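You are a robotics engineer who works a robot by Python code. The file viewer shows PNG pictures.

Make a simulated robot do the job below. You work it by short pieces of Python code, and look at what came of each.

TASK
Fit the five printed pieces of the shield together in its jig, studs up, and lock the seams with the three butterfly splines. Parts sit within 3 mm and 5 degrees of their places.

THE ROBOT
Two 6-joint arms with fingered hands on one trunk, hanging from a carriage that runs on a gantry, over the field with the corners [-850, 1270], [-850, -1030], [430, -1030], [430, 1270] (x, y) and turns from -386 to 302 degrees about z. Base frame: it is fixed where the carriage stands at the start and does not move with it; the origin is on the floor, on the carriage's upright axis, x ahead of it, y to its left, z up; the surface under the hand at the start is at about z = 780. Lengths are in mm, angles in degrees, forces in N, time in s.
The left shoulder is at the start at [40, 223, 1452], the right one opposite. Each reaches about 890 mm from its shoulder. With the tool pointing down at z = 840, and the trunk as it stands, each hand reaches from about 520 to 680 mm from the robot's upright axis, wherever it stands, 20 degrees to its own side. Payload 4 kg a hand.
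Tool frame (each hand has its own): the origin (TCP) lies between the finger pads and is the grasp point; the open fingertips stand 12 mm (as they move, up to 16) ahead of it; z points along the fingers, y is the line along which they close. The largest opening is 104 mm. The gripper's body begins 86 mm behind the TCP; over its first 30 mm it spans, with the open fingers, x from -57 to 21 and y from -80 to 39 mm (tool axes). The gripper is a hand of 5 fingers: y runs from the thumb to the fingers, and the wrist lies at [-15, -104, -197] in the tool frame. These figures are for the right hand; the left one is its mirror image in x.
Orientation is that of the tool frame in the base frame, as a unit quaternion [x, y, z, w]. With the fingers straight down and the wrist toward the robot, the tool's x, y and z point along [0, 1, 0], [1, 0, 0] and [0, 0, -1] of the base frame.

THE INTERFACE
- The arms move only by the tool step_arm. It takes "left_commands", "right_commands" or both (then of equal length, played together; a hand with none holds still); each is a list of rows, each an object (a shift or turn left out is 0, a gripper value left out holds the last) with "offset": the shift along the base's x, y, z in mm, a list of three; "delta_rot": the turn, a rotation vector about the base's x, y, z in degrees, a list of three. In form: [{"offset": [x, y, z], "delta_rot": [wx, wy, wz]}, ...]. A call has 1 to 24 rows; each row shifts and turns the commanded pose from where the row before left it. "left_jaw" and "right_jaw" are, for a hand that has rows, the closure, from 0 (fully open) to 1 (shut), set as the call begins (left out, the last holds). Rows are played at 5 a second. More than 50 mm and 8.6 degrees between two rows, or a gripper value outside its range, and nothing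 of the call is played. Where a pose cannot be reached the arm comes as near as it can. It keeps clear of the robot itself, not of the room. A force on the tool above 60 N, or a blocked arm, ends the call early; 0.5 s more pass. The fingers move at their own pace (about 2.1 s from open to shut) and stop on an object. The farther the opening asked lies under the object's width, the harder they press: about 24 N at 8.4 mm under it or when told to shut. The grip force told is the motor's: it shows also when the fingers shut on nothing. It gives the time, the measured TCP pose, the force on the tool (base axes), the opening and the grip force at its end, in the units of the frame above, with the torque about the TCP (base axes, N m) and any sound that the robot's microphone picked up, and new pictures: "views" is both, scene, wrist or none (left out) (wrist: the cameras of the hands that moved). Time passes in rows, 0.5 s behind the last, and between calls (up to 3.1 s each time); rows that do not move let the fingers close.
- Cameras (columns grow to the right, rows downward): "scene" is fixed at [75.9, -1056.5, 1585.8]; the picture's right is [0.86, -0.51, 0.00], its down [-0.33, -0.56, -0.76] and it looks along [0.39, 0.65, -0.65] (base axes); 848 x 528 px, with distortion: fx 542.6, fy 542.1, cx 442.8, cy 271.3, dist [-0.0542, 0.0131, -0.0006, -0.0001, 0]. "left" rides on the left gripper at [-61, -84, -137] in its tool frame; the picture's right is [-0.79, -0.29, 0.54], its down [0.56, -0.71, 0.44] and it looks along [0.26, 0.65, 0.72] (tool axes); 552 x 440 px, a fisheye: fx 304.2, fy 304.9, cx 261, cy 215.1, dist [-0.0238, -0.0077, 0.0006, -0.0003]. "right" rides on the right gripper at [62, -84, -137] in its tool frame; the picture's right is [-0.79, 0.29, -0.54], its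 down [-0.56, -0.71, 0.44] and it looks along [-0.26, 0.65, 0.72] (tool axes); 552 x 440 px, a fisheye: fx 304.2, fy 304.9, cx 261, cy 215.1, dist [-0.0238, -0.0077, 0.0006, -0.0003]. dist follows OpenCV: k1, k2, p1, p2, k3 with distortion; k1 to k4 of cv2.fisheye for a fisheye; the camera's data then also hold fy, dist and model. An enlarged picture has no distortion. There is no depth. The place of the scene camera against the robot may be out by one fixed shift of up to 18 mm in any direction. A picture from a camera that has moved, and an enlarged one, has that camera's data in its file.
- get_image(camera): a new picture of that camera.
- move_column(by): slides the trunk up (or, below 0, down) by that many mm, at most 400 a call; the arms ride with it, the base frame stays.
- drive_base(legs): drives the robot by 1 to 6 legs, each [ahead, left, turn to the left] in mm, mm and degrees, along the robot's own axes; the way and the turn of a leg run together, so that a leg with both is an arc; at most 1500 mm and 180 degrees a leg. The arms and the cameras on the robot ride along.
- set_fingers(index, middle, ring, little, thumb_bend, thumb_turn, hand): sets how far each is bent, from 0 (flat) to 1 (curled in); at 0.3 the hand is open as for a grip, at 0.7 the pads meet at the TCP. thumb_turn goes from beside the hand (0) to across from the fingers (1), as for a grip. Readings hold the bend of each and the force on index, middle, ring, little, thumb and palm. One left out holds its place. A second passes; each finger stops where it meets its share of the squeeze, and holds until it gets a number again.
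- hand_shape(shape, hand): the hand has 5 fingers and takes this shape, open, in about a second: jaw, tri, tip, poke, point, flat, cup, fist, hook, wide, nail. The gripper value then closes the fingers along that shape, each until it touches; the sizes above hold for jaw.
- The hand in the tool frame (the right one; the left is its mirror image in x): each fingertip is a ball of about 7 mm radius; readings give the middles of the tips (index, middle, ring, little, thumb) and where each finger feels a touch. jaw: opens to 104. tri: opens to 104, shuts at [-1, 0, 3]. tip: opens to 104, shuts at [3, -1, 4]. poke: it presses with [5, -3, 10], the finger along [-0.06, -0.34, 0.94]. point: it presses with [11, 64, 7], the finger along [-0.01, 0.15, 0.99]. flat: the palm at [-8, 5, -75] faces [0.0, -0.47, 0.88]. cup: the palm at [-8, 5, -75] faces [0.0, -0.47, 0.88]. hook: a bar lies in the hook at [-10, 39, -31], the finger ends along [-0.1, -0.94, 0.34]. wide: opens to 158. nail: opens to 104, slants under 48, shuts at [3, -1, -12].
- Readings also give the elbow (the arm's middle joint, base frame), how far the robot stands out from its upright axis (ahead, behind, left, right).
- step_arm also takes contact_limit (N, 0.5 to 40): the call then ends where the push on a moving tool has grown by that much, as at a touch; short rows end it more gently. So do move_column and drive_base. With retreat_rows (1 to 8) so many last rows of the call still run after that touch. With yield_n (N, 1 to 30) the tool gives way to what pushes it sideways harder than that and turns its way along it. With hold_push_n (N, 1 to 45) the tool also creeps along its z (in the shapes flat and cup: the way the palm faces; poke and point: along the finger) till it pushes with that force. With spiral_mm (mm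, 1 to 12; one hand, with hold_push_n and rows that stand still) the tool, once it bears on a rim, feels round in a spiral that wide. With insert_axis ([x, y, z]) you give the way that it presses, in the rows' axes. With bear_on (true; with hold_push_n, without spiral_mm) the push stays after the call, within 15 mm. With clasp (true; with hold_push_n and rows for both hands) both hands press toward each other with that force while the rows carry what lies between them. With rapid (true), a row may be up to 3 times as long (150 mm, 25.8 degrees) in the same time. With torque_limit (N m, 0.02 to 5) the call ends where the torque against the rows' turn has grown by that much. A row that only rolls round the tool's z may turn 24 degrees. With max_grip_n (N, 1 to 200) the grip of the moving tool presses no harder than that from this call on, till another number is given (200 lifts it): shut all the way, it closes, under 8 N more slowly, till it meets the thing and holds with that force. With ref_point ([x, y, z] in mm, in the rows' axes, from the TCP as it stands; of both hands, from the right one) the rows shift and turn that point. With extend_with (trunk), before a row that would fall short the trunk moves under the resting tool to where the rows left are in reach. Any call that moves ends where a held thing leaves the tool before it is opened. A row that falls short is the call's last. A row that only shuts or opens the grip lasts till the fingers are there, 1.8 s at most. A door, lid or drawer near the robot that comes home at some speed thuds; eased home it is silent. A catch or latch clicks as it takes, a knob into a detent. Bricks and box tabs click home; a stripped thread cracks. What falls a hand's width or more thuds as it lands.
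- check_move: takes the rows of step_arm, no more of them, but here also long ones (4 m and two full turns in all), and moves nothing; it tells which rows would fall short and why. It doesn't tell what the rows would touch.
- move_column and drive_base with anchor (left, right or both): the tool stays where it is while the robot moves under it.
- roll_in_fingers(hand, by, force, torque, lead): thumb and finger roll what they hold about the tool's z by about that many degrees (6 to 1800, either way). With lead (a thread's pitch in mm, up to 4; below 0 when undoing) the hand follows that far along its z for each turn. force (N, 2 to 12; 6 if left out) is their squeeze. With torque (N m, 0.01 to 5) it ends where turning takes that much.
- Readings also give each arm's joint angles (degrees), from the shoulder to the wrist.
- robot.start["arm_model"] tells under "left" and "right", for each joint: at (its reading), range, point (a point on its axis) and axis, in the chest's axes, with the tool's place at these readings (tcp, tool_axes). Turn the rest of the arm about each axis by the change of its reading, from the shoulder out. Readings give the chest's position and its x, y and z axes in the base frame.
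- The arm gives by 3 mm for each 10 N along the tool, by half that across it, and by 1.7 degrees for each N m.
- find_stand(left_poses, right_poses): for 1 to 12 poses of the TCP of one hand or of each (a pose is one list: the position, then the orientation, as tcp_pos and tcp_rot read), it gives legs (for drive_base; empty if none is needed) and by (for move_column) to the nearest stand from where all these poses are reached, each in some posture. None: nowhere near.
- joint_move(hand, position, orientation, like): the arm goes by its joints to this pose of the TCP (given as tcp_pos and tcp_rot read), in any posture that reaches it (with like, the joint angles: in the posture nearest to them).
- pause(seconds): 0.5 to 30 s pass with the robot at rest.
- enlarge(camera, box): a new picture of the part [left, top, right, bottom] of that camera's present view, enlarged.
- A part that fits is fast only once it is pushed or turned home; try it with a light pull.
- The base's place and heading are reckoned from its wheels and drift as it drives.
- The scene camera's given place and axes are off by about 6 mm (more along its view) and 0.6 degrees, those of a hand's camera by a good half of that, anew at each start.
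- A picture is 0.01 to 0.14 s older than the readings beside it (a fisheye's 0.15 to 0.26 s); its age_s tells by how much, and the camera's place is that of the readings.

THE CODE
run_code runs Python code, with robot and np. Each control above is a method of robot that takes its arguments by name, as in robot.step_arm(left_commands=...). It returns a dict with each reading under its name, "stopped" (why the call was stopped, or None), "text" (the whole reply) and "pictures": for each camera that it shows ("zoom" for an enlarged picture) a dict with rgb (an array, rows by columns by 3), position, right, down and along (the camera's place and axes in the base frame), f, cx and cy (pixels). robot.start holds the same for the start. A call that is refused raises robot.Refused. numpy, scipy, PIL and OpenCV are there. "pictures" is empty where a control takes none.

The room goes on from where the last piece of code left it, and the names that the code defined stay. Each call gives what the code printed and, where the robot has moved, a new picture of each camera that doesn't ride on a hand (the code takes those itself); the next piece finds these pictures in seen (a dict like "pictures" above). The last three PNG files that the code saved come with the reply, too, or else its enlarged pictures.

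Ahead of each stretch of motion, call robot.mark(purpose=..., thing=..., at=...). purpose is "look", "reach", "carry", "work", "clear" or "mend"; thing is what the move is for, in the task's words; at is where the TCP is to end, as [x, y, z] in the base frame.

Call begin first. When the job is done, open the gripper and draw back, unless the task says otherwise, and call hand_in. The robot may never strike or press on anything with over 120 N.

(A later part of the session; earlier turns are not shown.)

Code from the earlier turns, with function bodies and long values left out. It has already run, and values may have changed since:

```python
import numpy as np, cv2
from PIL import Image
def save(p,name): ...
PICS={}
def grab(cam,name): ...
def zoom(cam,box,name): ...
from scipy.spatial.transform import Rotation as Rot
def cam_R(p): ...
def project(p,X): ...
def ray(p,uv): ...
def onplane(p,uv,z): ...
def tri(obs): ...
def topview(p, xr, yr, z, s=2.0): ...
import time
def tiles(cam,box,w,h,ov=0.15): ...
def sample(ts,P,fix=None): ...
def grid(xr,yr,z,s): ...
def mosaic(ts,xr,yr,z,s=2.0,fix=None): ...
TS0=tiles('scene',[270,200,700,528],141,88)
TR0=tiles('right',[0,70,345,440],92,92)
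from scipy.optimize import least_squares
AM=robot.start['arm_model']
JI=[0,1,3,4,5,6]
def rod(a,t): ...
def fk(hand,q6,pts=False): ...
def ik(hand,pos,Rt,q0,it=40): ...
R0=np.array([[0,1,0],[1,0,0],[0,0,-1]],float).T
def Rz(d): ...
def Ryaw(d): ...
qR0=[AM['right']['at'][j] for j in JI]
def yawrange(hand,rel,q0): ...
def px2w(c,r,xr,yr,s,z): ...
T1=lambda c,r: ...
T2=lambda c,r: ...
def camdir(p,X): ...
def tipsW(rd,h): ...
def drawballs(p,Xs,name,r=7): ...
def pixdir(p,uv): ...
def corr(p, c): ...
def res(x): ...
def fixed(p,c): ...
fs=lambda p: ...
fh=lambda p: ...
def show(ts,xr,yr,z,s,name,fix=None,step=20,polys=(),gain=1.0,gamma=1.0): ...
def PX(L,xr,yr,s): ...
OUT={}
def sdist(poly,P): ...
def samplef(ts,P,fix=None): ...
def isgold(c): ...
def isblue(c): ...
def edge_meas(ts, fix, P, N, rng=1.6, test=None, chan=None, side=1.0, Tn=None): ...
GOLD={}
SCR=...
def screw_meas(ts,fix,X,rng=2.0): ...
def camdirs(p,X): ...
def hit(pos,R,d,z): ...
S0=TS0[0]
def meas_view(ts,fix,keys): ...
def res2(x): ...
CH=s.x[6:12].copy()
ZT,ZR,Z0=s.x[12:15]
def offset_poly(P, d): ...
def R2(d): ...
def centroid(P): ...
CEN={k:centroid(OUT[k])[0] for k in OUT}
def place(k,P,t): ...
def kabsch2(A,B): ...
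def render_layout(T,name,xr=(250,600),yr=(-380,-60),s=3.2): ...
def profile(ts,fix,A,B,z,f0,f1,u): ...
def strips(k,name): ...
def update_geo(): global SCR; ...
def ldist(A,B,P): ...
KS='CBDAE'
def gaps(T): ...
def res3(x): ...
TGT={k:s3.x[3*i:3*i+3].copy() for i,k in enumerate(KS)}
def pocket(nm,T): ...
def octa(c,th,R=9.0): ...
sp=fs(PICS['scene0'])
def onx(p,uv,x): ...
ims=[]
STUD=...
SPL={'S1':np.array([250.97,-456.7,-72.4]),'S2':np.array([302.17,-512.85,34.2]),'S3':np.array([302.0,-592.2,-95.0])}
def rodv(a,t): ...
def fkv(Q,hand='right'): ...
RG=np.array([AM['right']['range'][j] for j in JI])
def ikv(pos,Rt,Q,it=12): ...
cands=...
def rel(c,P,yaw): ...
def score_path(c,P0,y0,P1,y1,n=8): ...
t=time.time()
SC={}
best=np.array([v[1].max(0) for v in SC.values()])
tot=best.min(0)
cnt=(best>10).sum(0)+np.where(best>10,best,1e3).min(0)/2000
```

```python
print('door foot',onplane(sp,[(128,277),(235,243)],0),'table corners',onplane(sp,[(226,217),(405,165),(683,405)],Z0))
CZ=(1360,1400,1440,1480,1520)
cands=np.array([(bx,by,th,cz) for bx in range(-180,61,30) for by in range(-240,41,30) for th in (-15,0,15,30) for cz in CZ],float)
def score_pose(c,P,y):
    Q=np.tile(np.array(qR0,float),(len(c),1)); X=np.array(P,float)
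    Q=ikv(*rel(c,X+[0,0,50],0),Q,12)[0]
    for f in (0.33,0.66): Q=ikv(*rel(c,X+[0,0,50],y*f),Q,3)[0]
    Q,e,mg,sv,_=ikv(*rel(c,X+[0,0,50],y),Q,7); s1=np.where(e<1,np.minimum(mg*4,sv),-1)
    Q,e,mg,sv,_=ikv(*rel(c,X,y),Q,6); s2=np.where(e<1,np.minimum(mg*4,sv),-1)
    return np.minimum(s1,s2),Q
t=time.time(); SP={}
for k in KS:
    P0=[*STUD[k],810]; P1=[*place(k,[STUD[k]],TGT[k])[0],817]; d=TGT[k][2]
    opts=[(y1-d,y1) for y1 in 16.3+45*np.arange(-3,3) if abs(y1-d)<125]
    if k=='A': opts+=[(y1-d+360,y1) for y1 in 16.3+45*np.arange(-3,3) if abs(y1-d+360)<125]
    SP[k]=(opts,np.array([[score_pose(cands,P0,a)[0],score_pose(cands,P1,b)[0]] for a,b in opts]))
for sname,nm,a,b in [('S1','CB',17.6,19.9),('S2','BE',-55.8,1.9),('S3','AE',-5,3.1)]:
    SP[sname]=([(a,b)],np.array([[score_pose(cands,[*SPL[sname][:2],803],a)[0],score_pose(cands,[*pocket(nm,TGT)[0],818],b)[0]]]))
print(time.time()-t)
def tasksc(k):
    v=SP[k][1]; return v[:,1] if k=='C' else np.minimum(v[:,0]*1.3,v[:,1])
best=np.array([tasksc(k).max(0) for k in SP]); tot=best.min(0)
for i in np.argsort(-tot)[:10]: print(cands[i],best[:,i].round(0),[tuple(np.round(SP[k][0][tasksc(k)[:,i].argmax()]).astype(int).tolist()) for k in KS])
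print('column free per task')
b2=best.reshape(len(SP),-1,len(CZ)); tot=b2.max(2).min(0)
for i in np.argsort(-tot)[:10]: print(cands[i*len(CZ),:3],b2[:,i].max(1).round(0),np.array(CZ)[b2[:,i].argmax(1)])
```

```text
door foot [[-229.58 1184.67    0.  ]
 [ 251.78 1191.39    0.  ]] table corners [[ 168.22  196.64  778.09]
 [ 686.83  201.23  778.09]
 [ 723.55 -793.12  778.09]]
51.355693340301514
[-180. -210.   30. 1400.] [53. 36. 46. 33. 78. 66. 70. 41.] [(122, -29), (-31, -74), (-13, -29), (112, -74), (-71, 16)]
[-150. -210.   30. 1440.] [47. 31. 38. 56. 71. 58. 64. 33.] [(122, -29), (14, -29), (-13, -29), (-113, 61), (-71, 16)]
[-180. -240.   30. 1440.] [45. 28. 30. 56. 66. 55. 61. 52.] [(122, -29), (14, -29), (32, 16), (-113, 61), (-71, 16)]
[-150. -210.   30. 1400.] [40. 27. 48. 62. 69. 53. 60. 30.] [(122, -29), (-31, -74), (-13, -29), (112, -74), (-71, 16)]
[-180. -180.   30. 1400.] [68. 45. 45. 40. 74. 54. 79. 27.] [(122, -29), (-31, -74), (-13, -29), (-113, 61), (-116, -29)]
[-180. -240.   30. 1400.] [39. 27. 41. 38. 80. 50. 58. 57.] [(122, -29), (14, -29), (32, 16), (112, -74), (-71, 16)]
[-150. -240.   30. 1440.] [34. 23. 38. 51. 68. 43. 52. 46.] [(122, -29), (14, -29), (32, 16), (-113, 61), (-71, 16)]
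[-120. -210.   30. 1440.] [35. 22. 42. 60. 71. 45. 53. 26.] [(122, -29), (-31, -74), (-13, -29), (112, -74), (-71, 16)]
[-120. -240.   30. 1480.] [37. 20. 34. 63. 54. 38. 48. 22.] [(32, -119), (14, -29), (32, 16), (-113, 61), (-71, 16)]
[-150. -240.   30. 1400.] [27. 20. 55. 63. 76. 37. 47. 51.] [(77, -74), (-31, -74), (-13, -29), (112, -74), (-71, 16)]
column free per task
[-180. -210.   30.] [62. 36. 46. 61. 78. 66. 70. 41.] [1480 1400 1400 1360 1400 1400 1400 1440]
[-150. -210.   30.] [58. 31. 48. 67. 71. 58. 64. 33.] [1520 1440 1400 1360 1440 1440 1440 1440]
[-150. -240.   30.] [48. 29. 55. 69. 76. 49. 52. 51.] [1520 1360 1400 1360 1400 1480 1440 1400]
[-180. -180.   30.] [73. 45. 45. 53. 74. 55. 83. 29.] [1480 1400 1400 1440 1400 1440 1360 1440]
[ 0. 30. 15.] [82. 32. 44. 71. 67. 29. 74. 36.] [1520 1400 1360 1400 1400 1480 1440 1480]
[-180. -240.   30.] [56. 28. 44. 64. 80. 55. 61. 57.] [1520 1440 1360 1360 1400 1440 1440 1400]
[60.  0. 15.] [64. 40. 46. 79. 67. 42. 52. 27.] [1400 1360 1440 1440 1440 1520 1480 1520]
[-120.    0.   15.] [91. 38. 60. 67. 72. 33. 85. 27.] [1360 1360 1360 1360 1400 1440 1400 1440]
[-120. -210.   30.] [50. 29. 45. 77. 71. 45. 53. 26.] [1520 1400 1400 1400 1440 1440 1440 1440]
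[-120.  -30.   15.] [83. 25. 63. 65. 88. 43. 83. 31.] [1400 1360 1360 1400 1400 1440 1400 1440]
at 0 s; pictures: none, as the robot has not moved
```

```python
CZ=(1360,1400,1452)
cands=np.array([(bx,by,th,cz) for bx in range(-270,121,30) for by in range(-420,61,30) for th in (0,15,30,45) for cz in CZ],float)
lh=np.einsum('nij,j->ni',Rot.from_euler('z',cands[:,2:3],degrees=True).as_matrix(),[592,424,0])+np.c_[cands[:,:2],0*cands[:,0]]
cands=cands[lh[:,0]<600]
CAMP=fs(S0)['position']
def segd(A,B,C,D):
    f=np.linspace(0,1,9)[None,:,None]; X=A[:,None]+(B-A)[:,None]*f; d=(D-C)/np.linalg.norm(D-C)
    return np.linalg.norm(np.cross(X-C,d),axis=-1).min(1)
def score_pose2(c,P,y):
    s_,Q=score_pose(c,P,y); _,_,PP,_=fkv(Q); Rb=Rot.from_euler('z',c[:,2:3],degrees=True).as_matrix()
    W=np.einsum('nij,nkj->nki',Rb,PP)+c[:,None,[0,1,3]]
    oc=np.minimum(segd(W[:,1],W[:,2],CAMP,np.array(P,float)),segd(W[:,2],W[:,3],CAMP,np.array(P,float)))
    return np.stack([np.where(Q[:,4]<0,s_,-1),oc])
t=time.time(); SP={}
for k in KS:
    P0=[*STUD[k],810]; P1=[*place(k,[STUD[k]],TGT[k])[0],817]; d=TGT[k][2]
    opts=[(y1-d,y1) for y1 in 16.3+45*np.arange(-3,3) if abs(y1-d)<125]
    if k=='A': opts+=[(y1-d+360,y1) for y1 in 16.3+45*np.arange(-3,3) if abs(y1-d+360)<125]
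    SP[k]=(opts,np.array([[score_pose2(cands,P0,a),score_pose2(cands,P1,b)] for a,b in opts]))
SPS={sname:score_pose2(cands,[*SPL[sname][:2],803],a) for sname,a in [('S1',17.6),('S2',-55.8),('S3',-5)]}
SPP={nm:score_pose2(cands,[*pocket(nm,TGT)[0],818],b) for nm,b in [('CB',19.9),('BE',1.9),('AE',3.1)]}
print(time.time()-t,len(cands))
def eff(v,pick): return np.minimum(v[...,0,:]*(1.25 if pick else 1),np.where(v[...,1,:]>(0 if pick else 130),999,0))
def tasksc(k,withpick=True):
    v=SP[k][1]; return np.minimum(eff(v[:,0],True),eff(v[:,1],False)) if withpick else eff(v[:,1],False)
rowsc=[tasksc('C',False).max(0)]+[tasksc(k).max(0) for k in 'BDAE']+[eff(v,True) for v in SPS.values()]+[eff(v,False) for v in SPP.values()]
best=np.array(rowsc)
print('C alone'); 
for i in np.argsort(-tasksc('C').max(0))[:5]: print(cands[i],tasksc('C')[:,i].round(0),best[:,i].round(0))
for nm,idx in (('all',slice(0,11)),('pieces',slice(0,5)),('D on',slice(2,11)),('splines',slice(5,11))):
    print(nm); tot=best[idx].min(0)
    for i in np.argsort(-tot)[:6]: print(cands[i],best[:,i].round(0),[tuple(np.round(SP[k][0][tasksc(k,k!='C')[:,i].argmax()]).astype(int).tolist()) for k in KS])
print('C pick'); v=eff(SP['C'][1][:,0],True); print(SP['C'][0])
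for i in np.argsort(-v.max(0))[:8]: print(cands[i],v[:,i].round(0),best[:,i].round(0))
```

```text
63.44344353675842 2652
C alone
[-120. -360.   30. 1400.] [ 6. -1. -1.] [ 6. -1. 52. 16. 58. 84. 83. 85. -1. -1. 25.]
[ -60. -330.   30. 1452.] [ 0. -1. -1.] [ 1. -1. 67. 36. 54. 50. 83. 48. -1. -1. 22.]
[-120. -420.   15. 1360.] [-1. -1. -1.] [-1. -1. -1. 18. -1. -1. -1. 77. -1. -1. -1.]
[-150. -390.   30. 1360.] [-1. -1. -1.] [-1. -1. 37.  0. 54. 65. 72. 99. -1. -1. 21.]
[-150. -390.   45. 1360.] [-1. -1. -1.] [20. 38. -1. 44. 24. 84. 79. 29. 26. 49. 82.]
all
[-120. -330.   45. 1452.] [ 42.  47.  40.  57.  66.  39. 122.  45.  45.  63.  72.] [(77, -74), (59, 16), (-13, -29), (112, -74), (-71, 16)]
[-210. -240.   30. 1400.] [ 51.  34.  41.  48.  78.  88. 120.  62.  62.  68.  79.] [(122, -29), (14, -29), (32, 16), (-113, 61), (-71, 16)]
[-150. -300.   45. 1452.] [ 62.  42.  33.  50.  68.  36. 121.  40.  65.  70.  72.] [(77, -74), (14, -29), (-13, -29), (112, -74), (-71, 16)]
[-180. -210.   30. 1400.] [ 53.  36.  46.  32.  75.  73. 112.  40.  66.  70.  82.] [(122, -29), (-31, -74), (-13, -29), (112, -74), (-71, 16)]
[ -90. -330.   45. 1452.] [ 29.  39.  44.  73.  58.  33. 119.  33.  30.  50.  71.] [(77, -74), (59, 16), (-13, -29), (112, -74), (-71, 16)]
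[-120. -300.   45. 1452.] [ 50.  43.  32.  69.  53.  31. 120.  27.  57.  70.  72.] [(77, -74), (14, -29), (-13, -29), (112, -74), (-71, 16)]
pieces
[ -60.  -60.   30. 1452.] [82. 53. 58. 55. 69. -1. 61. -1. 67. 67. 65.] [(77, -74), (-31, -74), (-58, -74), (-113, 61), (-116, -29)]
[ -90.  -60.   30. 1400.] [85. 59. 60. 57. 52. -1. 18. -1. 85. 84. 82.] [(122, -29), (-31, -74), (-58, -74), (-113, 61), (-116, -29)]
[-120.  -90.   30. 1400.] [87. 56. 70. 48. 57. -1. 67. -1. 87. 84. 84.] [(122, -29), (-31, -74), (-58, -74), (-113, 61), (-116, -29)]
[-120. -180.   45. 1452.] [87. 65. 48. 50. 48. -1. 67. -1. 65. 73. 70.] [(122, -29), (-31, -74), (-58, -74), (-68, 106), (-116, -29)]
[ -90.  -90.   30. 1400.] [85. 46. 63. 62. 49. -1. 44. -1. 86. 83. 84.] [(122, -29), (-31, -74), (-58, -74), (-68, 106), (-116, -29)]
[-120. -150.   45. 1452.] [86. 59. 59. 46. 55. -1. 49. -1. 63. 72. 67.] [(122, -29), (-31, -74), (-58, -74), (-68, 106), (-116, -29)]
D on
[-180. -120.   15. 1360.] [ 37.  10.  51.  62.  85.  80. 114.  54.  53.  48.  90.] [(122, -29), (-31, -74), (-13, -29), (-113, 61), (-71, 16)]
[-150. -120.   15. 1400.] [ 34.   7.  50.  64.  80.  80. 120.  59.  48.  45.  82.] [(122, -29), (-31, -74), (-13, -29), (-113, 61), (-71, 16)]
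[-180.  -90.   15. 1360.] [ 55.  -1.  48.  58.  90.  59. 109.  44.  74.  64.  92.] [(122, -29), (-76, -119), (-13, -29), (-113, 61), (-71, 16)]
[-210. -240.   30. 1400.] [ 51.  34.  41.  48.  78.  88. 120.  62.  62.  68.  79.] [(122, -29), (14, -29), (32, 16), (-113, 61), (-71, 16)]
[-150.  -90.   15. 1400.] [ 52.  -1.  40.  59.  86.  69. 119.  48.  69.  60.  83.] [(122, -29), (-76, -119), (-13, -29), (-113, 61), (-71, 16)]
[-120. -330.   45. 1452.] [ 42.  47.  40.  57.  66.  39. 122.  45.  45.  63.  72.] [(77, -74), (59, 16), (-13, -29), (112, -74), (-71, 16)]
splines
[-240. -360.   45. 1400.] [ 74.  36.  -1.  21.  68.  88. 113.  72.  78.  69.  80.] [(122, -29), (14, -29), (-103, -119), (-113, 61), (-71, 16)]
[-270. -120.   15. 1360.] [ 62.  -1.  -1.  -1.  68.  92. 125.  75.  75.  68.  78.] [(122, -29), (-76, -119), (-103, -119), (-68, 106), (-71, 16)]
[-270. -270.   30. 1360.] [ 56.  -1.  -1.  -1.  80. 101. 121.  71.  68.  69.  81.] [(122, -29), (-76, -119), (-58, -74), (-68, 106), (-71, 16)]
[-270.  -90.   15. 1360.] [ 76.  -1.  -1.  -1.  44.  84. 125.  67.  92.  74.  80.] [(122, -29), (-76, -119), (-103, -119), (-68, 106), (-71, 16)]
[-240. -240.   30. 1400.] [ 61.  -1.  -1.   4.  75.  90. 123.  69.  73.  67.  75.] [(122, -29), (-76, -119), (-58, -74), (-113, 61), (-71, 16)]
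[-240.  -90.   15. 1360.] [ 70.  -1.  -1.  -1.  77.  81. 123.  65.  87.  76.  86.] [(122, -29), (-76, -119), (-103, -119), (-68, 106), (-71, 16)]
C pick
[(np.float64(32.07206629624302), np.float64(-118.7)), (np.float64(77.07206629624302), np.float64(-73.7)), (np.float64(122.07206629624302), np.float64(-28.7))]
[  90. -420.   15. 1360.] [104. 109.  27.] [-1. -1. -1. -1. -1. -1. -1. -1. -1. -1. -1.]
[   0. -420.    0. 1360.] [108.  -1.  -1.] [-1. -1. -1. -1. -1. -1. -1. -1. -1. -1. -1.]
[ 120. -420.   15. 1400.] [ 97. 107.  48.] [-1. -1. -1. -1. -1. -1. -1. -1. -1. -1. -1.]
[  30. -420.   15. 1360.] [105.  92.  18.] [-1. -1. -1. -1. -1. -1. -1. -1. -1. -1. -1.]
[  60. -420.   15. 1360.] [105. 104.  26.] [-1. -1. -1. -1. -1. -1. -1. -1. -1. -1. -1.]
[   0. -420.   15. 1360.] [104.  75.  -1.] [-1. -1. -1. -1. -1. -1. -1. 15. -1. -1. -1.]
[ 120. -420.   15. 1360.] [ 99. 102.  34.] [-1. -1. -1. -1. -1. -1. -1. -1. -1. -1. -1.]
[  90. -390.   15. 1360.] [ 97. 102.  29.] [-1. -1. -1. -1. -1. -1. -1. 13. -1. -1. -1.]
at 0 s; pictures: none, as the robot has not moved
```

```python
def jpath(c,P0,y0,P1,y1,n=8,up=45):
    c=np.array([c],float); P0=np.array(P0,float); P1=np.array(P1,float)
    Q=np.array([qR0],float); Q=ikv(*rel(c,P1+[0,0,up],0),Q,15)[0]
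    for f in (.25,.5,.75,1): Q=ikv(*rel(c,P1+[0,0,up],y1*f),Q,5)[0]
    out=[]; pts=[(P1,y1)]+[(P1+(P0-P1)*f+[0,0,up],y1+(y0-y1)*f) for f in np.linspace(0,1,n+1)]+[(P0,y0)]
    for X,y in pts:
        Q,e,mg,sv,_=ikv(*rel(c,X,y),Q,12); out.append(np.r_[Q[0],e,mg,sv])
    return np.array(out[::-1])
def summ(o): return 'pick %s place %s  err %.0f margin %.0f sv %.0f/%.0f/%.0f q5 %.0f..%.0f'%(o[0,:6].round(0),o[-1,:6].round(0),o[:,6].max(),o[:,7].min(),o[0,8],o[:,8].min(),o[-1,8],o[:,4].min(),o[:,4].max())
for c in [(-120,-90,30,1400),(-150,-150,30,1400),(-180,-210,30,1400)]:
    print(c)
    for k in 'BDAE':
        for a,b in SP[k][0]:
            o=jpath(c,[*STUD[k],810],a,[*place(k,[STUD[k]],TGT[k])[0],817],b)
            if o[:,6].max()<1 and o[:,8].min()>20: print(' ',k,round(a),round(b),summ(o))
    for sname,nm,a,b in [('S1','CB',17.6,19.9),('S2','BE',-55.8,1.9),('S3','AE',-5,3.1)]:
        print(' ',sname,summ(jpath(c,[*SPL[sname][:2],803],a,[*pocket(nm,TGT)[0],818],b)))
```

```text
(-120, -90, 30, 1400)
  B -31 -74 pick [ -3.  41.  55.  11. -36.  61.] place [  9.  -8.  69. -43. -91. 110.]  err 0 margin 14 sv 59/59/104 q5 -97..-36
  B 14 -29 pick [  0.  50.  47.  81. -31. -35.] place [ -4.  -6.  85. -41. -65.  70.]  err 0 margin 16 sv 29/29/89 q5 -71..-27
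  D -58 -74 pick [-25.  49.  61.  13. -40.  97.] place [ 27.   2.  45. -35. -82. 111.]  err 0 margin 24 sv 63/58/70 q5 -91..-40
  A -113 61 pick [ -2.  31.  70.   7. -97. 135.] place [ -4.  38.  80.  67. -51. -50.]  err 0 margin 10 sv 79/62/65 q5 -105..-39
  A -68 106 pick [-19.  34.  84.  -4. -74. 108.] place [  18.   35.   53.   70.  -84. -103.]  err 0 margin 29 sv 96/47/47 q5 -86..-29
  E -116 -29 pick [-25.  50.  63.  32. -73. 135.] place [ -6.   5.  87. -30. -64.  69.]  err 0 margin 26 sv 58/48/92 q5 -87..-64
  E -71 16 pick [-45.  52.  72.  12. -44. 123.] place [-12.  16.  95.   3. -47.  21.]  err 0 margin 3 sv 69/41/86 q5 -55..-42
  S1 pick [ -59.   55.   85. -106.   -9.  172.] place [-21.   7. 104.  -3. -47.  16.]  err 197 margin 0 sv 18/16/87 q5 -55..-9
  S2 pick [-43.  37.  95. -10. -60. 116.] place [ -8.   5.  92. -16. -52.  37.]  err 0 margin 15 sv 92/66/84 q5 -66..-52
  S3 pick [ -57.   63.   67. -116.   -9.  172.] place [-14.  18.  94.  -4. -48.  38.]  err 254 margin 0 sv 18/10/84 q5 -56..-9
(-150, -150, 30, 1400)
  B -76 -119 pick [ 25.  29.  29. -13. -60.  99.] place [  38.   -7.   28.  -21. -100.  157.]  err 0 margin 3 sv 36/35/35 q5 -112..-60
  B -31 -74 pick [  5.  35.  53.   4. -41.  61.] place [ 20. -11.  54. -45. -89. 116.]  err 0 margin 11 sv 68/68/83 q5 -96..-41
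  B 14 -29 pick [  6.  44.  50.  63. -32. -22.] place [  6. -10.  73. -46. -64.  73.]  err 0 margin 12 sv 35/35/88 q5 -71..-32
  D -13 -29 pick [-27.  51.  63.  30. -16.  48.] place [ 22.   1.  53. -36. -59.  74.]  err 0 margin 23 sv 27/25/79 q5 -67..-14
  A -113 61 pick [  8.  25.  63.  -1. -99. 134.] place [  6.  30.  74.  57. -56. -49.]  err 0 margin 7 sv 79/72/72 q5 -108..-48
  A -68 106 pick [ -9.  26.  80. -11. -78. 104.] place [  30.   28.   41.   61.  -83. -104.]  err 0 margin 27 sv 101/32/32 q5 -88..-41
  A 112 -74 pick [  14.   44.   42.   79.  -88. -122.] place [ 20.   6.  54. -30. -84. 107.]  err 0 margin 24 sv 27/27/83 q5 -91..-35
  E -116 -29 pick [-18.  46.  67.  25. -82. 137.] place [  4.  -1.  77. -35. -64.  70.]  err 0 margin 21 sv 64/54/91 q5 -94..-64
  E -71 16 pick [-38.  49.  78.  10. -54. 120.] place [ -3.   8.  88.  -2. -49.  18.]  err 0 margin 14 sv 81/51/86 q5 -61..-49
  S1 pick [-50.  36.  98. -15. -16.  60.] place [-11.   0.  98.  -8. -50.  13.]  err 0 margin 7 sv 25/17/86 q5 -58..-16
  S2 pick [-33.  29.  96. -13. -68. 107.] place [  1.  -0.  83. -21. -52.  36.]  err 0 margin 23 sv 97/79/82 q5 -74..-52
  S3 pick [-51.  51.  75. -52.  -9. 132.] place [ -4.  11.  87.  -9. -51.  35.]  err 5 margin 0 sv 7/7/85 q5 -59..-9
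(-180, -210, 30, 1400)
  B -31 -74 pick [ 15.  30.  47.  -4. -43.  61.] place [ 35. -13.  28. -44. -84. 125.]  err 0 margin 9 sv 73/43/43 q5 -92..-43
  B 14 -29 pick [ 14.  38.  48.  50. -34. -17.] place [ 16. -12.  58. -50. -63.  79.]  err 0 margin 9 sv 40/40/82 q5 -70..-34
  D -13 -29 pick [-20.  47.  67.  22. -24.  51.] place [ 35.  -2.  29. -44. -53.  84.]  err 0 margin 20 sv 41/41/46 q5 -65..-24
  D 32 16 pick [ -8.  55.  49. 106. -38. -66.] place [ 26.   3.  51.  -8. -41.  18.]  err 0 margin 26 sv 34/33/69 q5 -53..-26
  A -113 61 pick [ 18.  19.  53.  -9. -98. 134.] place [ 17.  23.  65.  49. -57. -50.]  err 0 margin 7 sv 70/70/71 q5 -108..-53
  A 112 -74 pick [  22.   38.   39.   71.  -88. -119.] place [ 33.   2.  34. -35. -79. 113.]  err 0 margin 25 sv 26/26/51 q5 -90..-46
  E -116 -29 pick [-10.  41.  67.  18. -89. 136.] place [ 14.  -5.  64. -41. -63.  73.]  err 0 margin 16 sv 68/62/86 q5 -99..-63
  E -71 16 pick [-29.  44.  81.   6. -64. 115.] place [  7.   3.  78.  -8. -49.  18.]  err 0 margin 26 sv 88/63/82 q5 -70..-49
  E -26 61 pick [-42.  50.  78.  -6. -26.  99.] place [ 12.  13.  76.  36. -59. -41.]  err 0 margin 9 sv 42/34/87 q5 -65..-26
  S1 pick [-40.  28. 103.  -1. -28.  38.] place [ -2.  -5.  89. -14. -50.  13.]  err 0 margin 17 sv 59/59/83 q5 -58..-28
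  S2 pick [-22.  21.  93. -18. -73. 100.] place [ 11.  -5.  71. -27. -50.  39.]  err 0 margin 18 sv 99/77/77 q5 -81..-50
  S3 pick [-43.  43.  87. -11. -23.  81.] place [  5.   5.  78. -15. -51.  34.]  err 0 margin 13 sv 38/34/82 q5 -59..-23
at 0 s; pictures: none, as the robot has not moved
```

```python
rp=fh(PICS['r0'])
print('shelf front right',tri([(sp,(631,201)),(rp,(486,134))]),'back right',tri([(sp,(677,183)),(rp,(498,131))]))
for z in (1140,1150,1160): print(z,onplane(sp,[(631,198),(677,181),(438,74),(478,68)],z).round(0).tolist())
MAIN=(-120,-90,30,1400)
for c in [(-60,-400,30,1400),(-30,-400,30,1400),(0,-400,30,1400),(0,-360,30,1400),(30,-360,30,1400),(-30,-440,30,1400)]:
    for y in (77.1,122.1):
        o=jpath(c,[*STUD['C'],810],y,[*STUD['C'],900],30,4); print(c,y,summ(o))
for y0,y1 in ((77.1,-73.7),(122.1,-28.7)):
    print(summ(jpath(MAIN,[482,-367,810],y0,[*place('C',[STUD['C']],TGT['C'])[0],817],y1)))
print(robot.find_stand(right_poses=[[*STUD['C'],810,*Rot.from_matrix(Ryaw(77)).as_quat()]])['text'])
```

```text
shelf front right (array([ 624.36, -645.12, 1150.93]), [np.float64(1.9245959326197934), np.float64(1.9245959326200408)]) back right (array([ 669.71, -679.17, 1174.87]), [np.float64(10.581165498995087), np.float64(10.581165498995368)])
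1140 [[648.0, -626.0, 1140.0], [746.0, -627.0, 1140.0], [646.0, -62.0, 1140.0], [741.0, -74.0, 1140.0]]
1150 [[634.0, -636.0, 1150.0], [730.0, -637.0, 1150.0], [633.0, -85.0, 1150.0], [725.0, -97.0, 1150.0]]
1160 [[621.0, -646.0, 1160.0], [715.0, -647.0, 1160.0], [619.0, -109.0, 1160.0], [710.0, -120.0, 1160.0]]
(-60, -400, 30, 1400) 77.1 pick [  45.   38.    3.   71.  -69. -112.] place [ -9.  50.  87.  53. -42.  -4.]  err 15 margin 1 sv 2/2/60 q5 -72..-41
(-60, -400, 30, 1400) 122.1 pick [  43.   33.   17.   51.  -99. -139.] place [ -9.  50.  87.  53. -42.  -4.]  err 106 margin 15 sv 22/7/60 q5 -100..-41
(-30, -400, 30, 1400) 77.1 pick [ 16.  41.  46.  81. -68. -90.] place [-17.  53.  93.  50. -38.   4.]  err 0 margin 41 sv 36/36/56 q5 -68..-34
(-30, -400, 30, 1400) 122.1 pick [  42.   33.   15.   53.  -95. -139.] place [-17.  53.  93.  50. -38.   4.]  err 70 margin 13 sv 19/18/56 q5 -96..-34
(0, -400, 30, 1400) 77.1 pick [  5.  44.  60.  85. -64. -83.] place [-26.  56.  99.  45. -33.  13.]  err 0 margin 28 sv 52/23/51 q5 -64..-24
(0, -400, 30, 1400) 122.1 pick [  47.   34.    2.   52.  -88. -144.] place [-26.  56.  99.  45. -33.  13.]  err 24 margin 0 sv 1/1/51 q5 -97..-24
(0, -360, 30, 1400) 77.1 pick [ 14.  44.  20. -84.  68.  60.] place [-28.  64.  73. -78.  23. 139.]  err 0 margin 16 sv 29/0/36 q5 5..68
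(0, -360, 30, 1400) 122.1 pick [  45.   46.    2. -126.   83.   19.] place [-28.  64.  73. -78.  23. 139.]  err 250 margin 0 sv 0/0/36 q5 5..89
(30, -360, 30, 1400) 77.1 pick [  1.  46.  35. -78.  65.  66.] place [-38.  68.  80. -70.  14. 138.]  err 49 margin 7 sv 47/1/24 q5 -1..65
(30, -360, 30, 1400) 122.1 pick [  43.   44.    2. -125.   85.   15.] place [-38.  68.  80. -70.  14. 138.]  err 49 margin 0 sv 9/1/24 q5 -1..93
(-30, -440, 30, 1400) 77.1 pick [ 14.  39.  54.  77. -66. -83.] place [-13.  47.  95.  43. -44.   6.]  err 0 margin 42 sv 47/47/68 q5 -67..-44
(-30, -440, 30, 1400) 122.1 pick [  37.   32.   25.   56.  -95. -131.] place [-13.  47.  95.  43. -44.   6.]  err 53 margin 20 sv 21/21/68 q5 -95..-44
pick [  4.  44.  60.  85. -63. -83.] place [ -7.  -1.  88. -37. -91. 106.]  err 0 margin 17 sv 52/52/110 q5 -98..-35
pick [  47.   34.    2.   52.  -88. -144.] place [-20.   2.  99. -33. -63.  71.]  err 23 margin 0 sv 2/2/87 q5 -97..-37
legs: [[225.0, -225.0, 0.0]]
by: -200.0
at 0 s; pictures: scene
```

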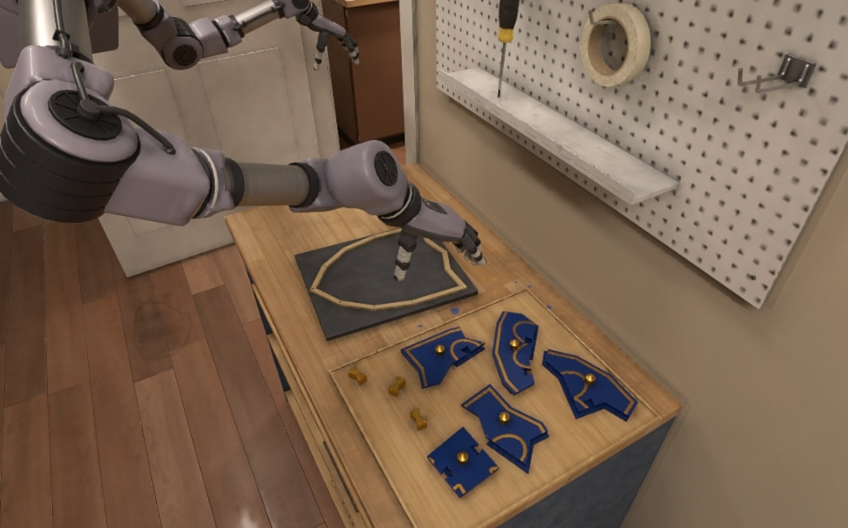

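```python
for c in [(-60,-60,30,1452),(-75,-75,30,1452),(-120,-90,30,1400)]:
    print(c)
    for k,a,b in [('B',-31.2,-73.7),('D',-57.9,-73.7),('A',-113.1,61.3),('A',-68.1,106.3),('E',-115.6,-28.7),('E',-70.6,16.3)]:
        print(' ',k,round(a),round(b),summ(jpath(c,[*STUD[k],810],a,[*place(k,[STUD[k]],TGT[k])[0],817],b)))
for c in [(60,-420,30,1452),(40,-450,30,1452),(0,-420,30,1400)]:
    print(c,summ(jpath(c,[*STUD['C'],810],77.1,[*STUD['C'],900],30,4)))
def pose_of(rd,h='right'): return np.array(rd[h+'_tcp_pos'],float),Rot.from_quat(rd[h+'_tcp_rot']).as_matrix()
def chk_rel(c,wps,via=()):
    # test world waypoints (pos,yaw) for stand c, mapped onto the chest as it stands now
    p,R=pose_of(robot.start); rows=[]; y_=0
    for X,y in list(via)+list(wps):
        r=Rz(-c[2])@(np.array(X,float)-[c[0],c[1],c[3]])+[0.8,-0.9,1451.8]; yy=y-c[2]
        rows.append({'offset':(r-p).tolist(),'delta_rot':[0,0,float(yy-y_)]}); p=r; y_=yy
    return robot.check_move(right_commands=rows)['text']
c=(0,-420,30,1400)
print(chk_rel(c,[([*STUD['C'],870],77.1),([*STUD['C'],810],77.1),([*STUD['C'],860],77.1),([345+120,-248-330,860],-73.7),([345+120,-248-330,817],-73.7)]))
```

```text
(-60, -60, 30, 1452)
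  B -31 -74 pick [ -9.  38.  48.   7. -24.  67.] place [ -0.  -8.  71. -44. -84. 115.]  err 0 margin 13 sv 42/42/102 q5 -90..-24
  D -58 -74 pick [-24.  43.  48.   6. -27.  99.] place [ 16.   2.  51. -35. -79. 114.]  err 0 margin 25 sv 47/47/81 q5 -87..-27
  A -113 61 pick [-10.  30.  68.   7. -88. 138.] place [-12.  38.  79.  73. -43. -58.]  err 0 margin 20 sv 84/50/55 q5 -95..-28
  A -68 106 pick [-25.  31.  78.  -8. -63. 114.] place [   8.   35.   56.   75.  -78. -107.]  err 0 margin 27 sv 97/35/51 q5 -79..-19
  E -116 -29 pick [-24.  44.  50.  27. -61. 132.] place [-15.   4.  84. -34. -55.  77.]  err 0 margin 25 sv 55/55/80 q5 -76..-55
  E -71 16 pick [-40.  43.  57.   3. -32. 122.] place [-21.  14.  91.  -0. -35.  23.]  err 0 margin 11 sv 55/55/68 q5 -43..-32
(-75, -75, 30, 1452)
  B -31 -74 pick [ -5.  37.  47.   6. -26.  65.] place [  3.  -9.  66. -45. -84. 116.]  err 0 margin 13 sv 44/44/99 q5 -90..-26
  D -58 -74 pick [-22.  42.  48.   6. -30.  98.] place [ 20.   1.  45. -36. -77. 115.]  err 0 margin 24 sv 51/51/71 q5 -86..-30
  A -113 61 pick [ -7.  29.  65.   5. -88. 137.] place [ -8.  36.  76.  70. -45. -58.]  err 0 margin 19 sv 82/54/58 q5 -96..-31
  A -68 106 pick [-22.  29.  77.  -9. -64. 112.] place [  13.   33.   51.   72.  -79. -108.]  err 0 margin 31 sv 98/41/46 q5 -80..-23
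  E -116 -29 pick [-22.  43.  51.  26. -64. 132.] place [-11.   3.  82. -35. -56.  76.]  err 0 margin 26 sv 56/56/80 q5 -78..-56
  E -71 16 pick [-39.  43.  59.   4. -35. 120.] place [-17.  13.  89.  -1. -37.  22.]  err 0 margin 13 sv 60/60/70 q5 -44..-35
(-120, -90, 30, 1400)
  B -31 -74 pick [ -3.  41.  55.  11. -36.  61.] place [  9.  -8.  69. -43. -91. 110.]  err 0 margin 14 sv 59/59/104 q5 -97..-36
  D -58 -74 pick [-25.  49.  61.  13. -40.  97.] place [ 27.   2.  45. -35. -82. 111.]  err 0 margin 24 sv 63/58/70 q5 -91..-40
  A -113 61 pick [ -2.  31.  70.   7. -97. 135.] place [ -4.  38.  80.  67. -51. -50.]  err 0 margin 10 sv 79/62/65 q5 -105..-39
  A -68 106 pick [-19.  34.  84.  -4. -74. 108.] place [  18.   35.   53.   70.  -84. -103.]  err 0 margin 29 sv 96/47/47 q5 -86..-29
  E -116 -29 pick [-25.  50.  63.  32. -73. 135.] place [ -6.   5.  87. -30. -64.  69.]  err 0 margin 26 sv 58/48/92 q5 -87..-64
  E -71 16 pick [-45.  52.  72.  12. -44. 123.] place [-12.  16.  95.   3. -47.  21.]  err 0 margin 3 sv 69/41/86 q5 -55..-42
(60, -420, 30, 1452) pick [ -4.  39.  66.  84. -56. -83.] place [-29.  45. 100.  33. -32.  14.]  err 0 margin 29 sv 57/47/58 q5 -56..-29
(40, -450, 30, 1452) pick [  1.  36.  63.  78. -58. -81.] place [-22.  40.  99.  32. -38.   9.]  err 0 margin 37 sv 58/57/68 q5 -58..-37
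(0, -420, 30, 1400) pick [  4.  42.  63.  82. -63. -80.] place [-23.  53. 100.  42. -37.  13.]  err 0 margin 35 sv 56/38/59 q5 -63..-32
every row is in reach
right fingertips at the last pose, as now bent (base frame): [[322.0, -430.0, 866.0], [301.0, -426.0, 865.0], [280.0, -421.0, 869.0], [258.0, -411.0, 887.0], [339.0, -314.0, 867.0]]
at 0 s; pictures: scene
```

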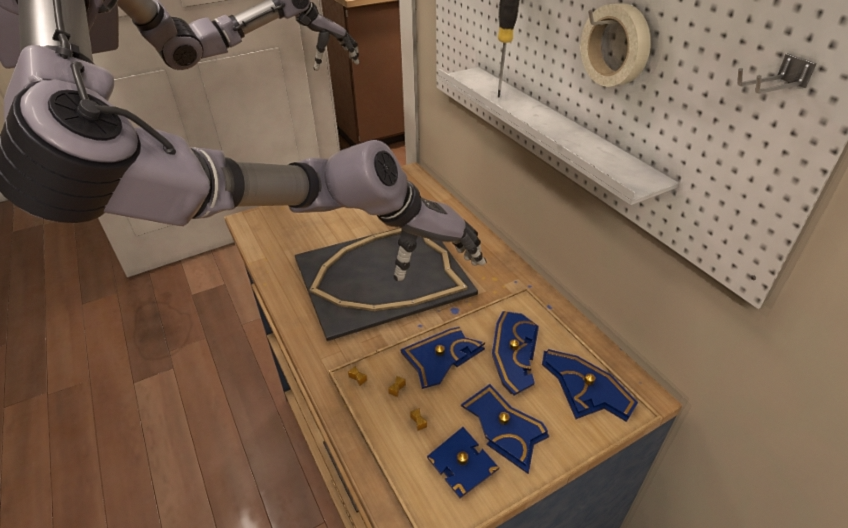

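```python
LOG=[]
def brief(r,extra=()):
    p,R=pose_of(r); e=Rot.from_matrix(R@R0.T); yaw=np.degrees(np.arctan2(R[1,1],R[0,1])); tilt=Rot.from_matrix(R@Ryaw(yaw).T).as_rotvec(degrees=True)[:2]
    print('t',r['t'],'stop',r['stopped'],'pos',p,'yaw %.2f'%yaw,'tilt',tilt,'F',r['right_contact_force'],'w',r['right_grip_width'],'grip',r['right_finger_force'],'ff',r['right_finger forces'],'q',r['right_joint angles'],*[(k,r.get(k)) for k in extra])
    if 'sound' in r['text'].lower() or 'heard' in r['text'].lower(): print([l for l in r['text'].split('\n') if 'sound' in l.lower() or 'heard' in l.lower()])
def keep(r):
    global RD
    RD=r; LOG.append({k:v for k,v in r.items() if k!='pictures'}); return r
robot.mark(purpose='reach',thing='bottom-right piece of the shield',at=[602,-677,810])
r=keep(robot.hand_shape(shape='tri',hand='right')); print(r['text'])
r=keep(robot.move_column(by=-52)); brief(r,['chest position'])
r=keep(robot.drive_base(legs=[[-110,-410,30]])); print(r['text'])
p=grab('right','r1')
```

```text
t: 0.9
left_tcp_pos: [592.1, 424.1, 1024.6]
left_tcp_rot: [0.707, 0.707, 0.0, 0.0]
left_contact_force: [0.0, -0.2, 0.4]
left_wrist_torque: [-0.01, -0.02, -0.02]
left_grip_width: 103.5
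left_finger_force: 0.0
left_shape: jaw
left_bend: [0.3, 0.3, 0.3, 0.3, 0.3, 0.98]
left_finger forces: [0.0, 0.0, 0.0, 0.0, 0.0, 0.1]
left_fingertips: [[-11.7, 57.6, 3.0], [9.8, 59.1, 4.2], [30.8, 58.3, -0.2], [54.5, 54.6, -18.1], [-0.2, -58.9, 2.1]]
left_joint angles: [21.7, 22.1, 0.0, 83.4, 22.9, -68.6, -2.7]
left_elbow: [186.5, 350.4, 1165.8]
right_tcp_pos: [392.0, -486.1, 1023.1]
right_tcp_rot: [0.707, 0.707, 0.001, 0.0]
right_contact_force: [0.1, 0.2, -0.3]
right_wrist_torque: [0.02, 0.03, -0.02]
right_grip_width: 103.8
right_finger_force: 0.1
right_shape: tri
right_bend: [0.3, 0.3, 0.92, 0.92, 0.3, 0.98]
right_finger forces: [0.1, 0.0, 0.0, 0.1, 0.1, 0.1]
right_fingertips: [[11.2, 58.2, 3.3], [-9.7, 58.4, 4.1], [-25.8, -7.6, -50.2], [-42.1, -10.5, -54.8], [-0.1, -59.6, 2.9]]
right_joint angles: [-37.9, 72.5, 0.0, 113.6, 28.3, -31.4, 47.2]
right_elbow: [-0.7, -552.0, 1352.6]
trunk travel left (down, up): [-625.0, 175.0]
robot x, y, heading: [0.2, -2.0, 0.1]
stands out: [668.0, 94.0, 487.0, 626.0]
chest position: [0.8, -0.9, 1451.8]
chest axes: [[1.0, 0.0, 0.0], [0.0, 1.0, 0.0], [0.0, 0.0, 1.0]]
t 2.1 stop None pos [ 392.1 -486.   971.9] yaw -0.00 tilt [ 0.08 -0.08] F [0.3, 0.4, -1.2] w 103.8 grip 0.1 ff [0.1, 0.1, 0.0, 0.0, 0.0, 0.0] q [-38.0, 72.5, 0.0, 113.7, 28.2, -31.3, 47.3] ('chest position', [0.5, -0.9, 1399.7])
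t: 5.0
left_tcp_pos: [297.2, 243.7, 972.1]
left_tcp_rot: [0.496, 0.868, -0.001, -0.001]
left_contact_force: [0.0, -0.4, -0.1]
left_wrist_torque: [0.01, 0.0, 0.01]
left_grip_width: 103.5
left_finger_force: 0.1
left_shape: jaw
left_bend: [0.3, 0.3, 0.3, 0.3, 0.3, 0.98]
left_finger forces: [0.1, 0.0, 0.0, 0.0, 0.0, 0.0]
left_fingertips: [[-11.7, 57.6, 3.0], [9.8, 59.1, 4.2], [30.8, 58.3, -0.2], [54.5, 54.6, -18.1], [-0.2, -58.9, 2.1]]
left_joint angles: [21.7, 22.1, 0.0, 83.4, 22.9, -68.6, -2.6]
left_elbow: [-17.4, -22.6, 1112.6]
right_tcp_pos: [587.8, -643.1, 971.6]
right_tcp_rot: [0.496, 0.868, 0.0, -0.001]
right_contact_force: [-0.2, 0.0, 0.7]
right_wrist_torque: [-0.01, 0.0, 0.02]
right_grip_width: 103.8
right_finger_force: 0.0
right_shape: tri
right_bend: [0.3, 0.3, 0.95, 0.96, 0.3, 0.98]
right_finger forces: [0.0, 0.1, 0.0, 0.1, 0.0, 0.1]
right_fingertips: [[11.2, 58.2, 3.3], [-9.7, 58.4, 4.1], [-25.7, -7.7, -54.7], [-42.1, -10.4, -61.8], [0.4, -60.2, 2.3]]
right_joint angles: [-37.9, 72.4, 0.0, 113.6, 28.4, -31.5, 47.1]
right_elbow: [280.8, -894.8, 1300.4]
trunk travel left (down, up): [-573.0, 227.0]
robot x, y, heading: [0.0, -421.9, 30.6]
stands out: [668.0, 94.0, 487.0, 626.0]
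chest position: [2.3, -422.3, 1400.3]
chest axes: [[0.8617, 0.5075, -0.0001], [-0.5075, 0.8617, -0.0002], [0.0, 0.0002, 1.0]]
at 5 s; pictures: scene, r1.png
```

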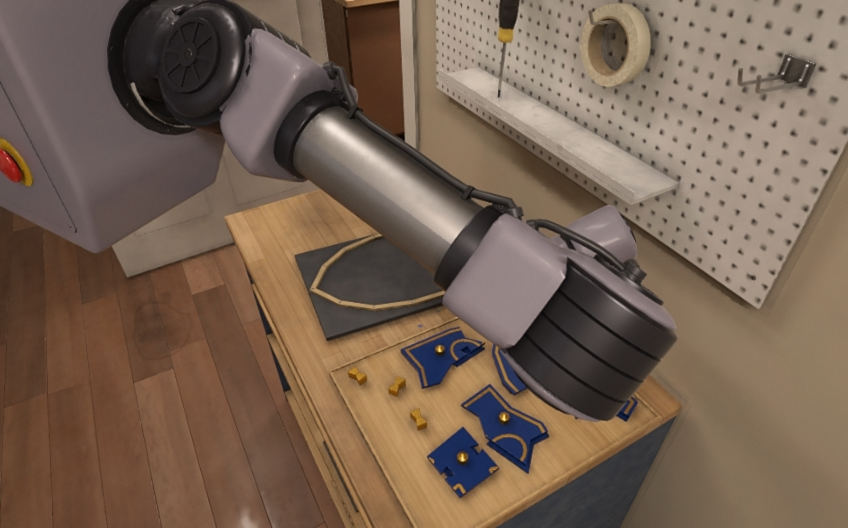

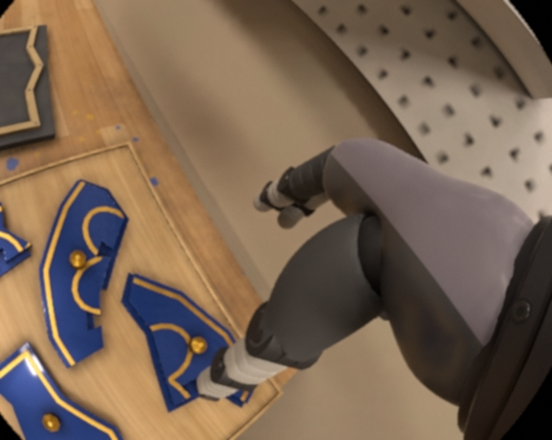

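```python
def tiles_for(cam,fix,pts,w=None,margin=4,maxn=30):
    # enlarge only the tiles that cover the given world points
    base=robot.get_image(camera=cam)['pictures'][cam]; uv=project(fix(base),np.asarray(pts))
    W,H=(848,528) if cam=='scene' else (552,440)
    if w is None: w=141 if cam=='scene' else 110
    h=int(round(w*528/848)) if cam=='scene' else w
    uv=uv[(uv[:,0]>0)&(uv[:,0]<W)&(uv[:,1]>0)&(uv[:,1]<H)]; out=[]
    while len(uv) and len(out)<maxn:
        c=uv[::max(1,len(uv)//150)]; best=None
        x0=uv[:,0].min()-margin
        for y0 in np.r_[c[:,1]-margin,c[:,1]-h+margin]:
            l=int(np.clip(x0,0,W-w)); t=int(np.clip(y0,0,H-h))
            m=(uv[:,0]>=l+(margin-1)*(l>0))&(uv[:,0]<=l+w-(margin-1)*(l+w<W))&(uv[:,1]>=t+(margin-1)*(t>0))&(uv[:,1]<=t+h-(margin-1)*(t+h<H))
            sc=m.sum()+1e4*m[uv[:,0].argmin()]
            if best is None or sc>best[0]: best=(sc,l,t,m)
        _,l,t,m=best
        if not m.any(): break
        out.append(robot.enlarge(camera=cam,box=[l,t,l+w,t+h])['pictures']['zoom']); uv=uv[~m]
    return out,base
# pose of a piece: 4x4 from its start place
POSE={k:np.eye(4) for k in KS}
def gold_now(k,M=None):
    M=POSE[k] if M is None else M
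    P,N=GOLD[k]; return P@M[:3,:3].T+M[:3,3],N@M[:3,:3].T,np.cross(N,[0,0,1])@M[:3,:3].T
def wfix(W,c=None):
    # W: 4x4 from the robot's reckoned frame to the world
    def f(p):
        q=fixed(p,CH if c is None else c); q['position']=W[:3,:3]@q['position']+W[:3,3]
        for a in ('right','down','along'): q[a]=W[:3,:3]@q[a]
        return q
    return f
def mat(x,c):
    M=np.eye(4); M[:3,:3]=Rot.from_rotvec(x[3:6],degrees=True).as_matrix(); M[:3,3]=np.asarray(c)+x[:3]-M[:3,:3]@c; return M
def unmat(M,c): return np.r_[M[:3,:3]@c+M[:3,3]-c,Rot.from_matrix(M[:3,:3]).as_rotvec(degrees=True)]
def lineres(C,D,P,T):
    n=np.cross(T,D); return ((P-C)*n).sum(1)/np.linalg.norm(n,axis=1)
def localize(ts,W0,keys,tcp,sig=(8,8,1.5,0.25,0.25,1.0),rngs=(4.5,3,1.5,1.2),screws=True,verbose=True):
    x=np.zeros(6); tcp=W0[:3,:3]@tcp+W0[:3,3]
    for rng in rngs:
        fx=wfix(mat(x,tcp)@W0); cam=fx(ts[0]); D=[];P=[];T=[];ids={}
        for k in keys:
            p,n,t=gold_now(k); o=edge_meas(ts,fx,p,n,rng=rng,Tn=t); ok=~np.isnan(o)
            D.append(camdirs(cam,p[ok]+o[ok,None]*n[ok])); P.append(p[ok]); T.append(t[ok]); ids[k]=np.where(ok)[0]
        ns=0; scr={}
        if screws and rng<2:
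            for i,X in enumerate(SCR):
                m=screw_meas(ts,fx,[*X,ZR])
                if m is not None:
                    ns+=1; scr[i]=camdirs(cam,m)
                    for t in ([1.,0,0],[0,1.,0]): D.append(np.tile(scr[i],(6,1))); P.append(np.tile([*X,ZR],(6,1))); T.append(np.tile(t,(6,1)))
        gold={k:(ids[k],D[i]) for i,k in enumerate(keys)}
        D=np.vstack(D);P=np.vstack(P);T=np.vstack(T)
        def rs(x):
            c=wfix(mat(x,tcp)@W0)(ts[0]); return np.r_[lineres(c['position'],D@cam_R(c),P,T)/0.25,x/np.array(sig)]
        s=least_squares(rs,x,loss='cauchy' if rng<2 else 'soft_l1'); x=s.x
    if verbose: print('localize n',len(D),'screws',ns,'rms %.3f'%(0.25*1.48*np.median(np.abs(s.fun[:-6]))),'corr',x,'sd',np.sqrt(np.diag(np.linalg.inv(s.jac.T@s.jac))))
    return mat(x,tcp)@W0,{'p':{k:v for k,v in ts[0].items() if k!='rgb'},'gold':gold,'scr':scr,'pose':{k:POSE[k].copy() for k in keys}}
t=time.time()
pts=np.vstack([gold_now(k)[0] for k in 'ABCD']+[np.c_[SCR,np.full(12,ZR)]])
TR1,b1=tiles_for('right',fh,pts,margin=10); print(len(TR1),time.time()-t)
W1,V1=localize(TR1,np.eye(4),'ABCD',pose_of(RD)[0]); print(time.time()-t)
show(TR1,(380,660),(-790,-430),ZT,3,'a.png',wfix(W1),polys=[(OUT[k],(0,255,0)) for k in KS]);
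```

```text
8 15.788991928100586
localize n 981 screws 5 rms 0.075 corr [ 0.19  1.85 -0.45  0.13 -0.16  0.02] sd [0.13 0.04 0.05 0.01 0.04 0.01]
20.280277967453003
at 5 s; pictures: a.png
```

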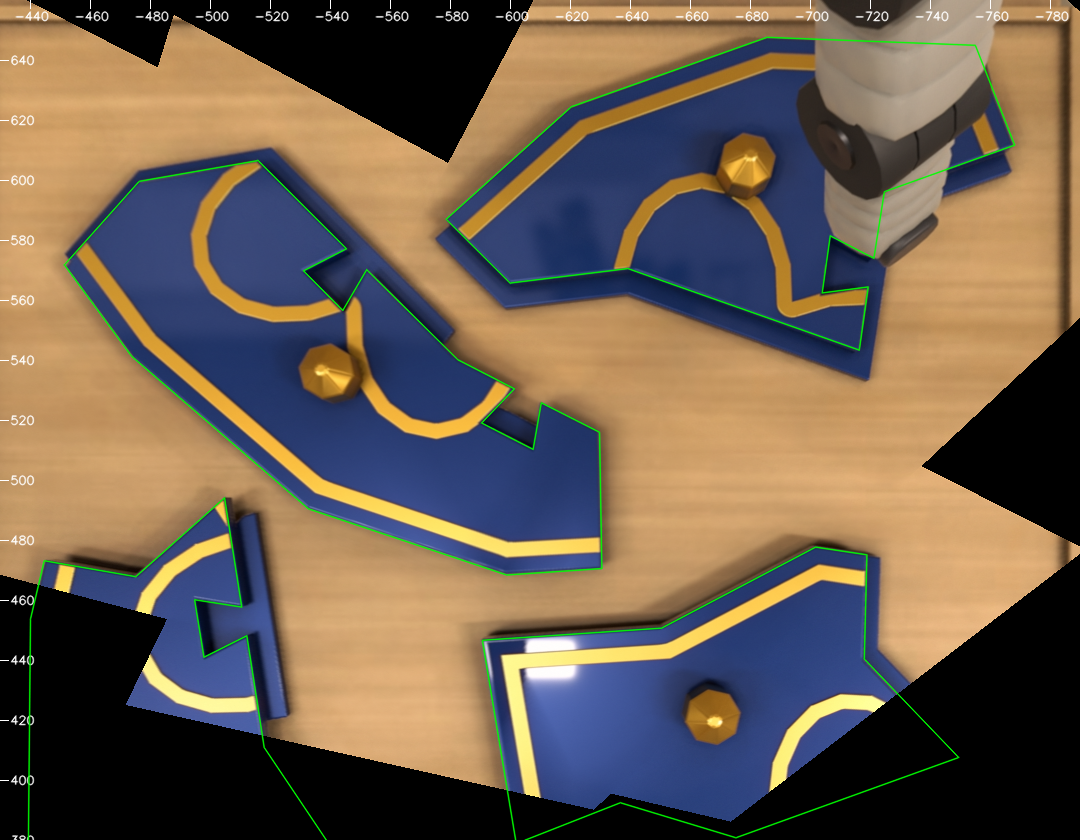

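```python
from scipy.interpolate import CubicSpline
WW=W1.copy()
def wpose(rd=None,W=None):
    W=WW if W is None else W; p,R=pose_of(RD if rd is None else rd); return W[:3,:3]@p+W[:3,3],W[:3,:3]@R
def bez(P,u):
    P=[np.asarray(p,float)[None]*np.ones((len(u),1)) for p in P]
    while len(P)>1: P=[a+(b-a)*u[:,None] for a,b in zip(P[:-1],P[1:])]
    return P[0]
def mkrows(ctrl,rv,vmax=36,wmax=8.0,ramp=3,nmin=3,turn=(0,1)):
    # Bezier curve through relative control points (first is 0), turn rv spread over it; smooth start and stop
    u=np.linspace(0,1,400); X=bez(ctrl,u); f=np.clip((u-turn[0])/(turn[1]-turn[0]),0,1); ang=np.linalg.norm(rv)
    cost=np.r_[0,np.cumsum(np.maximum(np.linalg.norm(np.diff(X,axis=0),axis=1)/vmax,np.diff(f)*ang/wmax)+1e-9)]
    for n in range(nmin,200):
        i=np.arange(n)+0.5; v=np.minimum(1,np.minimum(i,n-i)/ramp)
        if v.max()/v.sum()*cost[-1]<=1: break
    uu=np.interp(np.r_[0,np.cumsum(v)]/v.sum()*cost[-1],cost,u); X=bez(ctrl,uu); f=np.clip((uu-turn[0])/(turn[1]-turn[0]),0,1)
    return [{'offset':(d@WW[:3,:3]).tolist(),'delta_rot':((df*np.asarray(rv))@WW[:3,:3]).tolist()} for d,df in zip(np.diff(X,axis=0),np.diff(f))]
def rows_to(P,R,via=(),**kw):
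    p0,R_0=wpose(); rv=Rot.from_matrix(R@R_0.T).as_rotvec(degrees=True)
    return mkrows([np.zeros(3)]+[np.asarray(v,float)-p0 for v in via]+[np.asarray(P,float)-p0],rv,**kw)
def play(rows,check=True,**kw):
    assert len(rows)<=24,len(rows)
    if check:
        c=robot.check_move(right_commands=rows)['text']
        if not c.startswith('every row'): print(c); raise RuntimeError('not in reach')
    r=keep(robot.step_arm(right_commands=rows,**kw)); brief(r); return r
def jaw(w): return float(np.clip(1-w/104,0,1))
YAW={'C':(77.1,-73.7),'B':(-31.2,-73.7),'D':(-57.9,-73.7),'A':(-113.1,61.3),'E':(-115.6,-28.7)}
Rg=Ryaw(YAW['C'][0]); P=np.r_[STUD['C'],845]-Rg@[-1,0,0]
rows=rows_to(P,Rg,via=[P+[0,0,50]],vmax=28,wmax=6.5); print(len(rows))
r=play(rows,right_jaw=jaw(36)); print(r['right_fingertips'],r['chest position'],wpose()[0],P)
p=grab('right','r2')
```

```text
11
t 7.5 stop None pos [ 600.8 -678.9  845.1] yaw 76.79 tilt [0. 0.] F [-1.2, -0.2, 1.4] w 35.4 grip 0.1 ff [0.0, 0.0, 0.0, 0.0, 0.0, 0.0] q [-3.1, 48.1, 0.0, 74.4, 85.9, -60.5, -71.9]
[[8.2, 24.7, 3.9], [-9.9, 24.2, 3.8], [-25.7, -7.7, -54.7], [-42.1, -10.4, -61.8], [0.1, -26.0, 3.2]] [2.4, -422.5, 1400.3] [ 601.35 -676.77  844.6 ] [ 601.43 -676.98  845.  ]
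at 8 s; pictures: scene, r2.png
```

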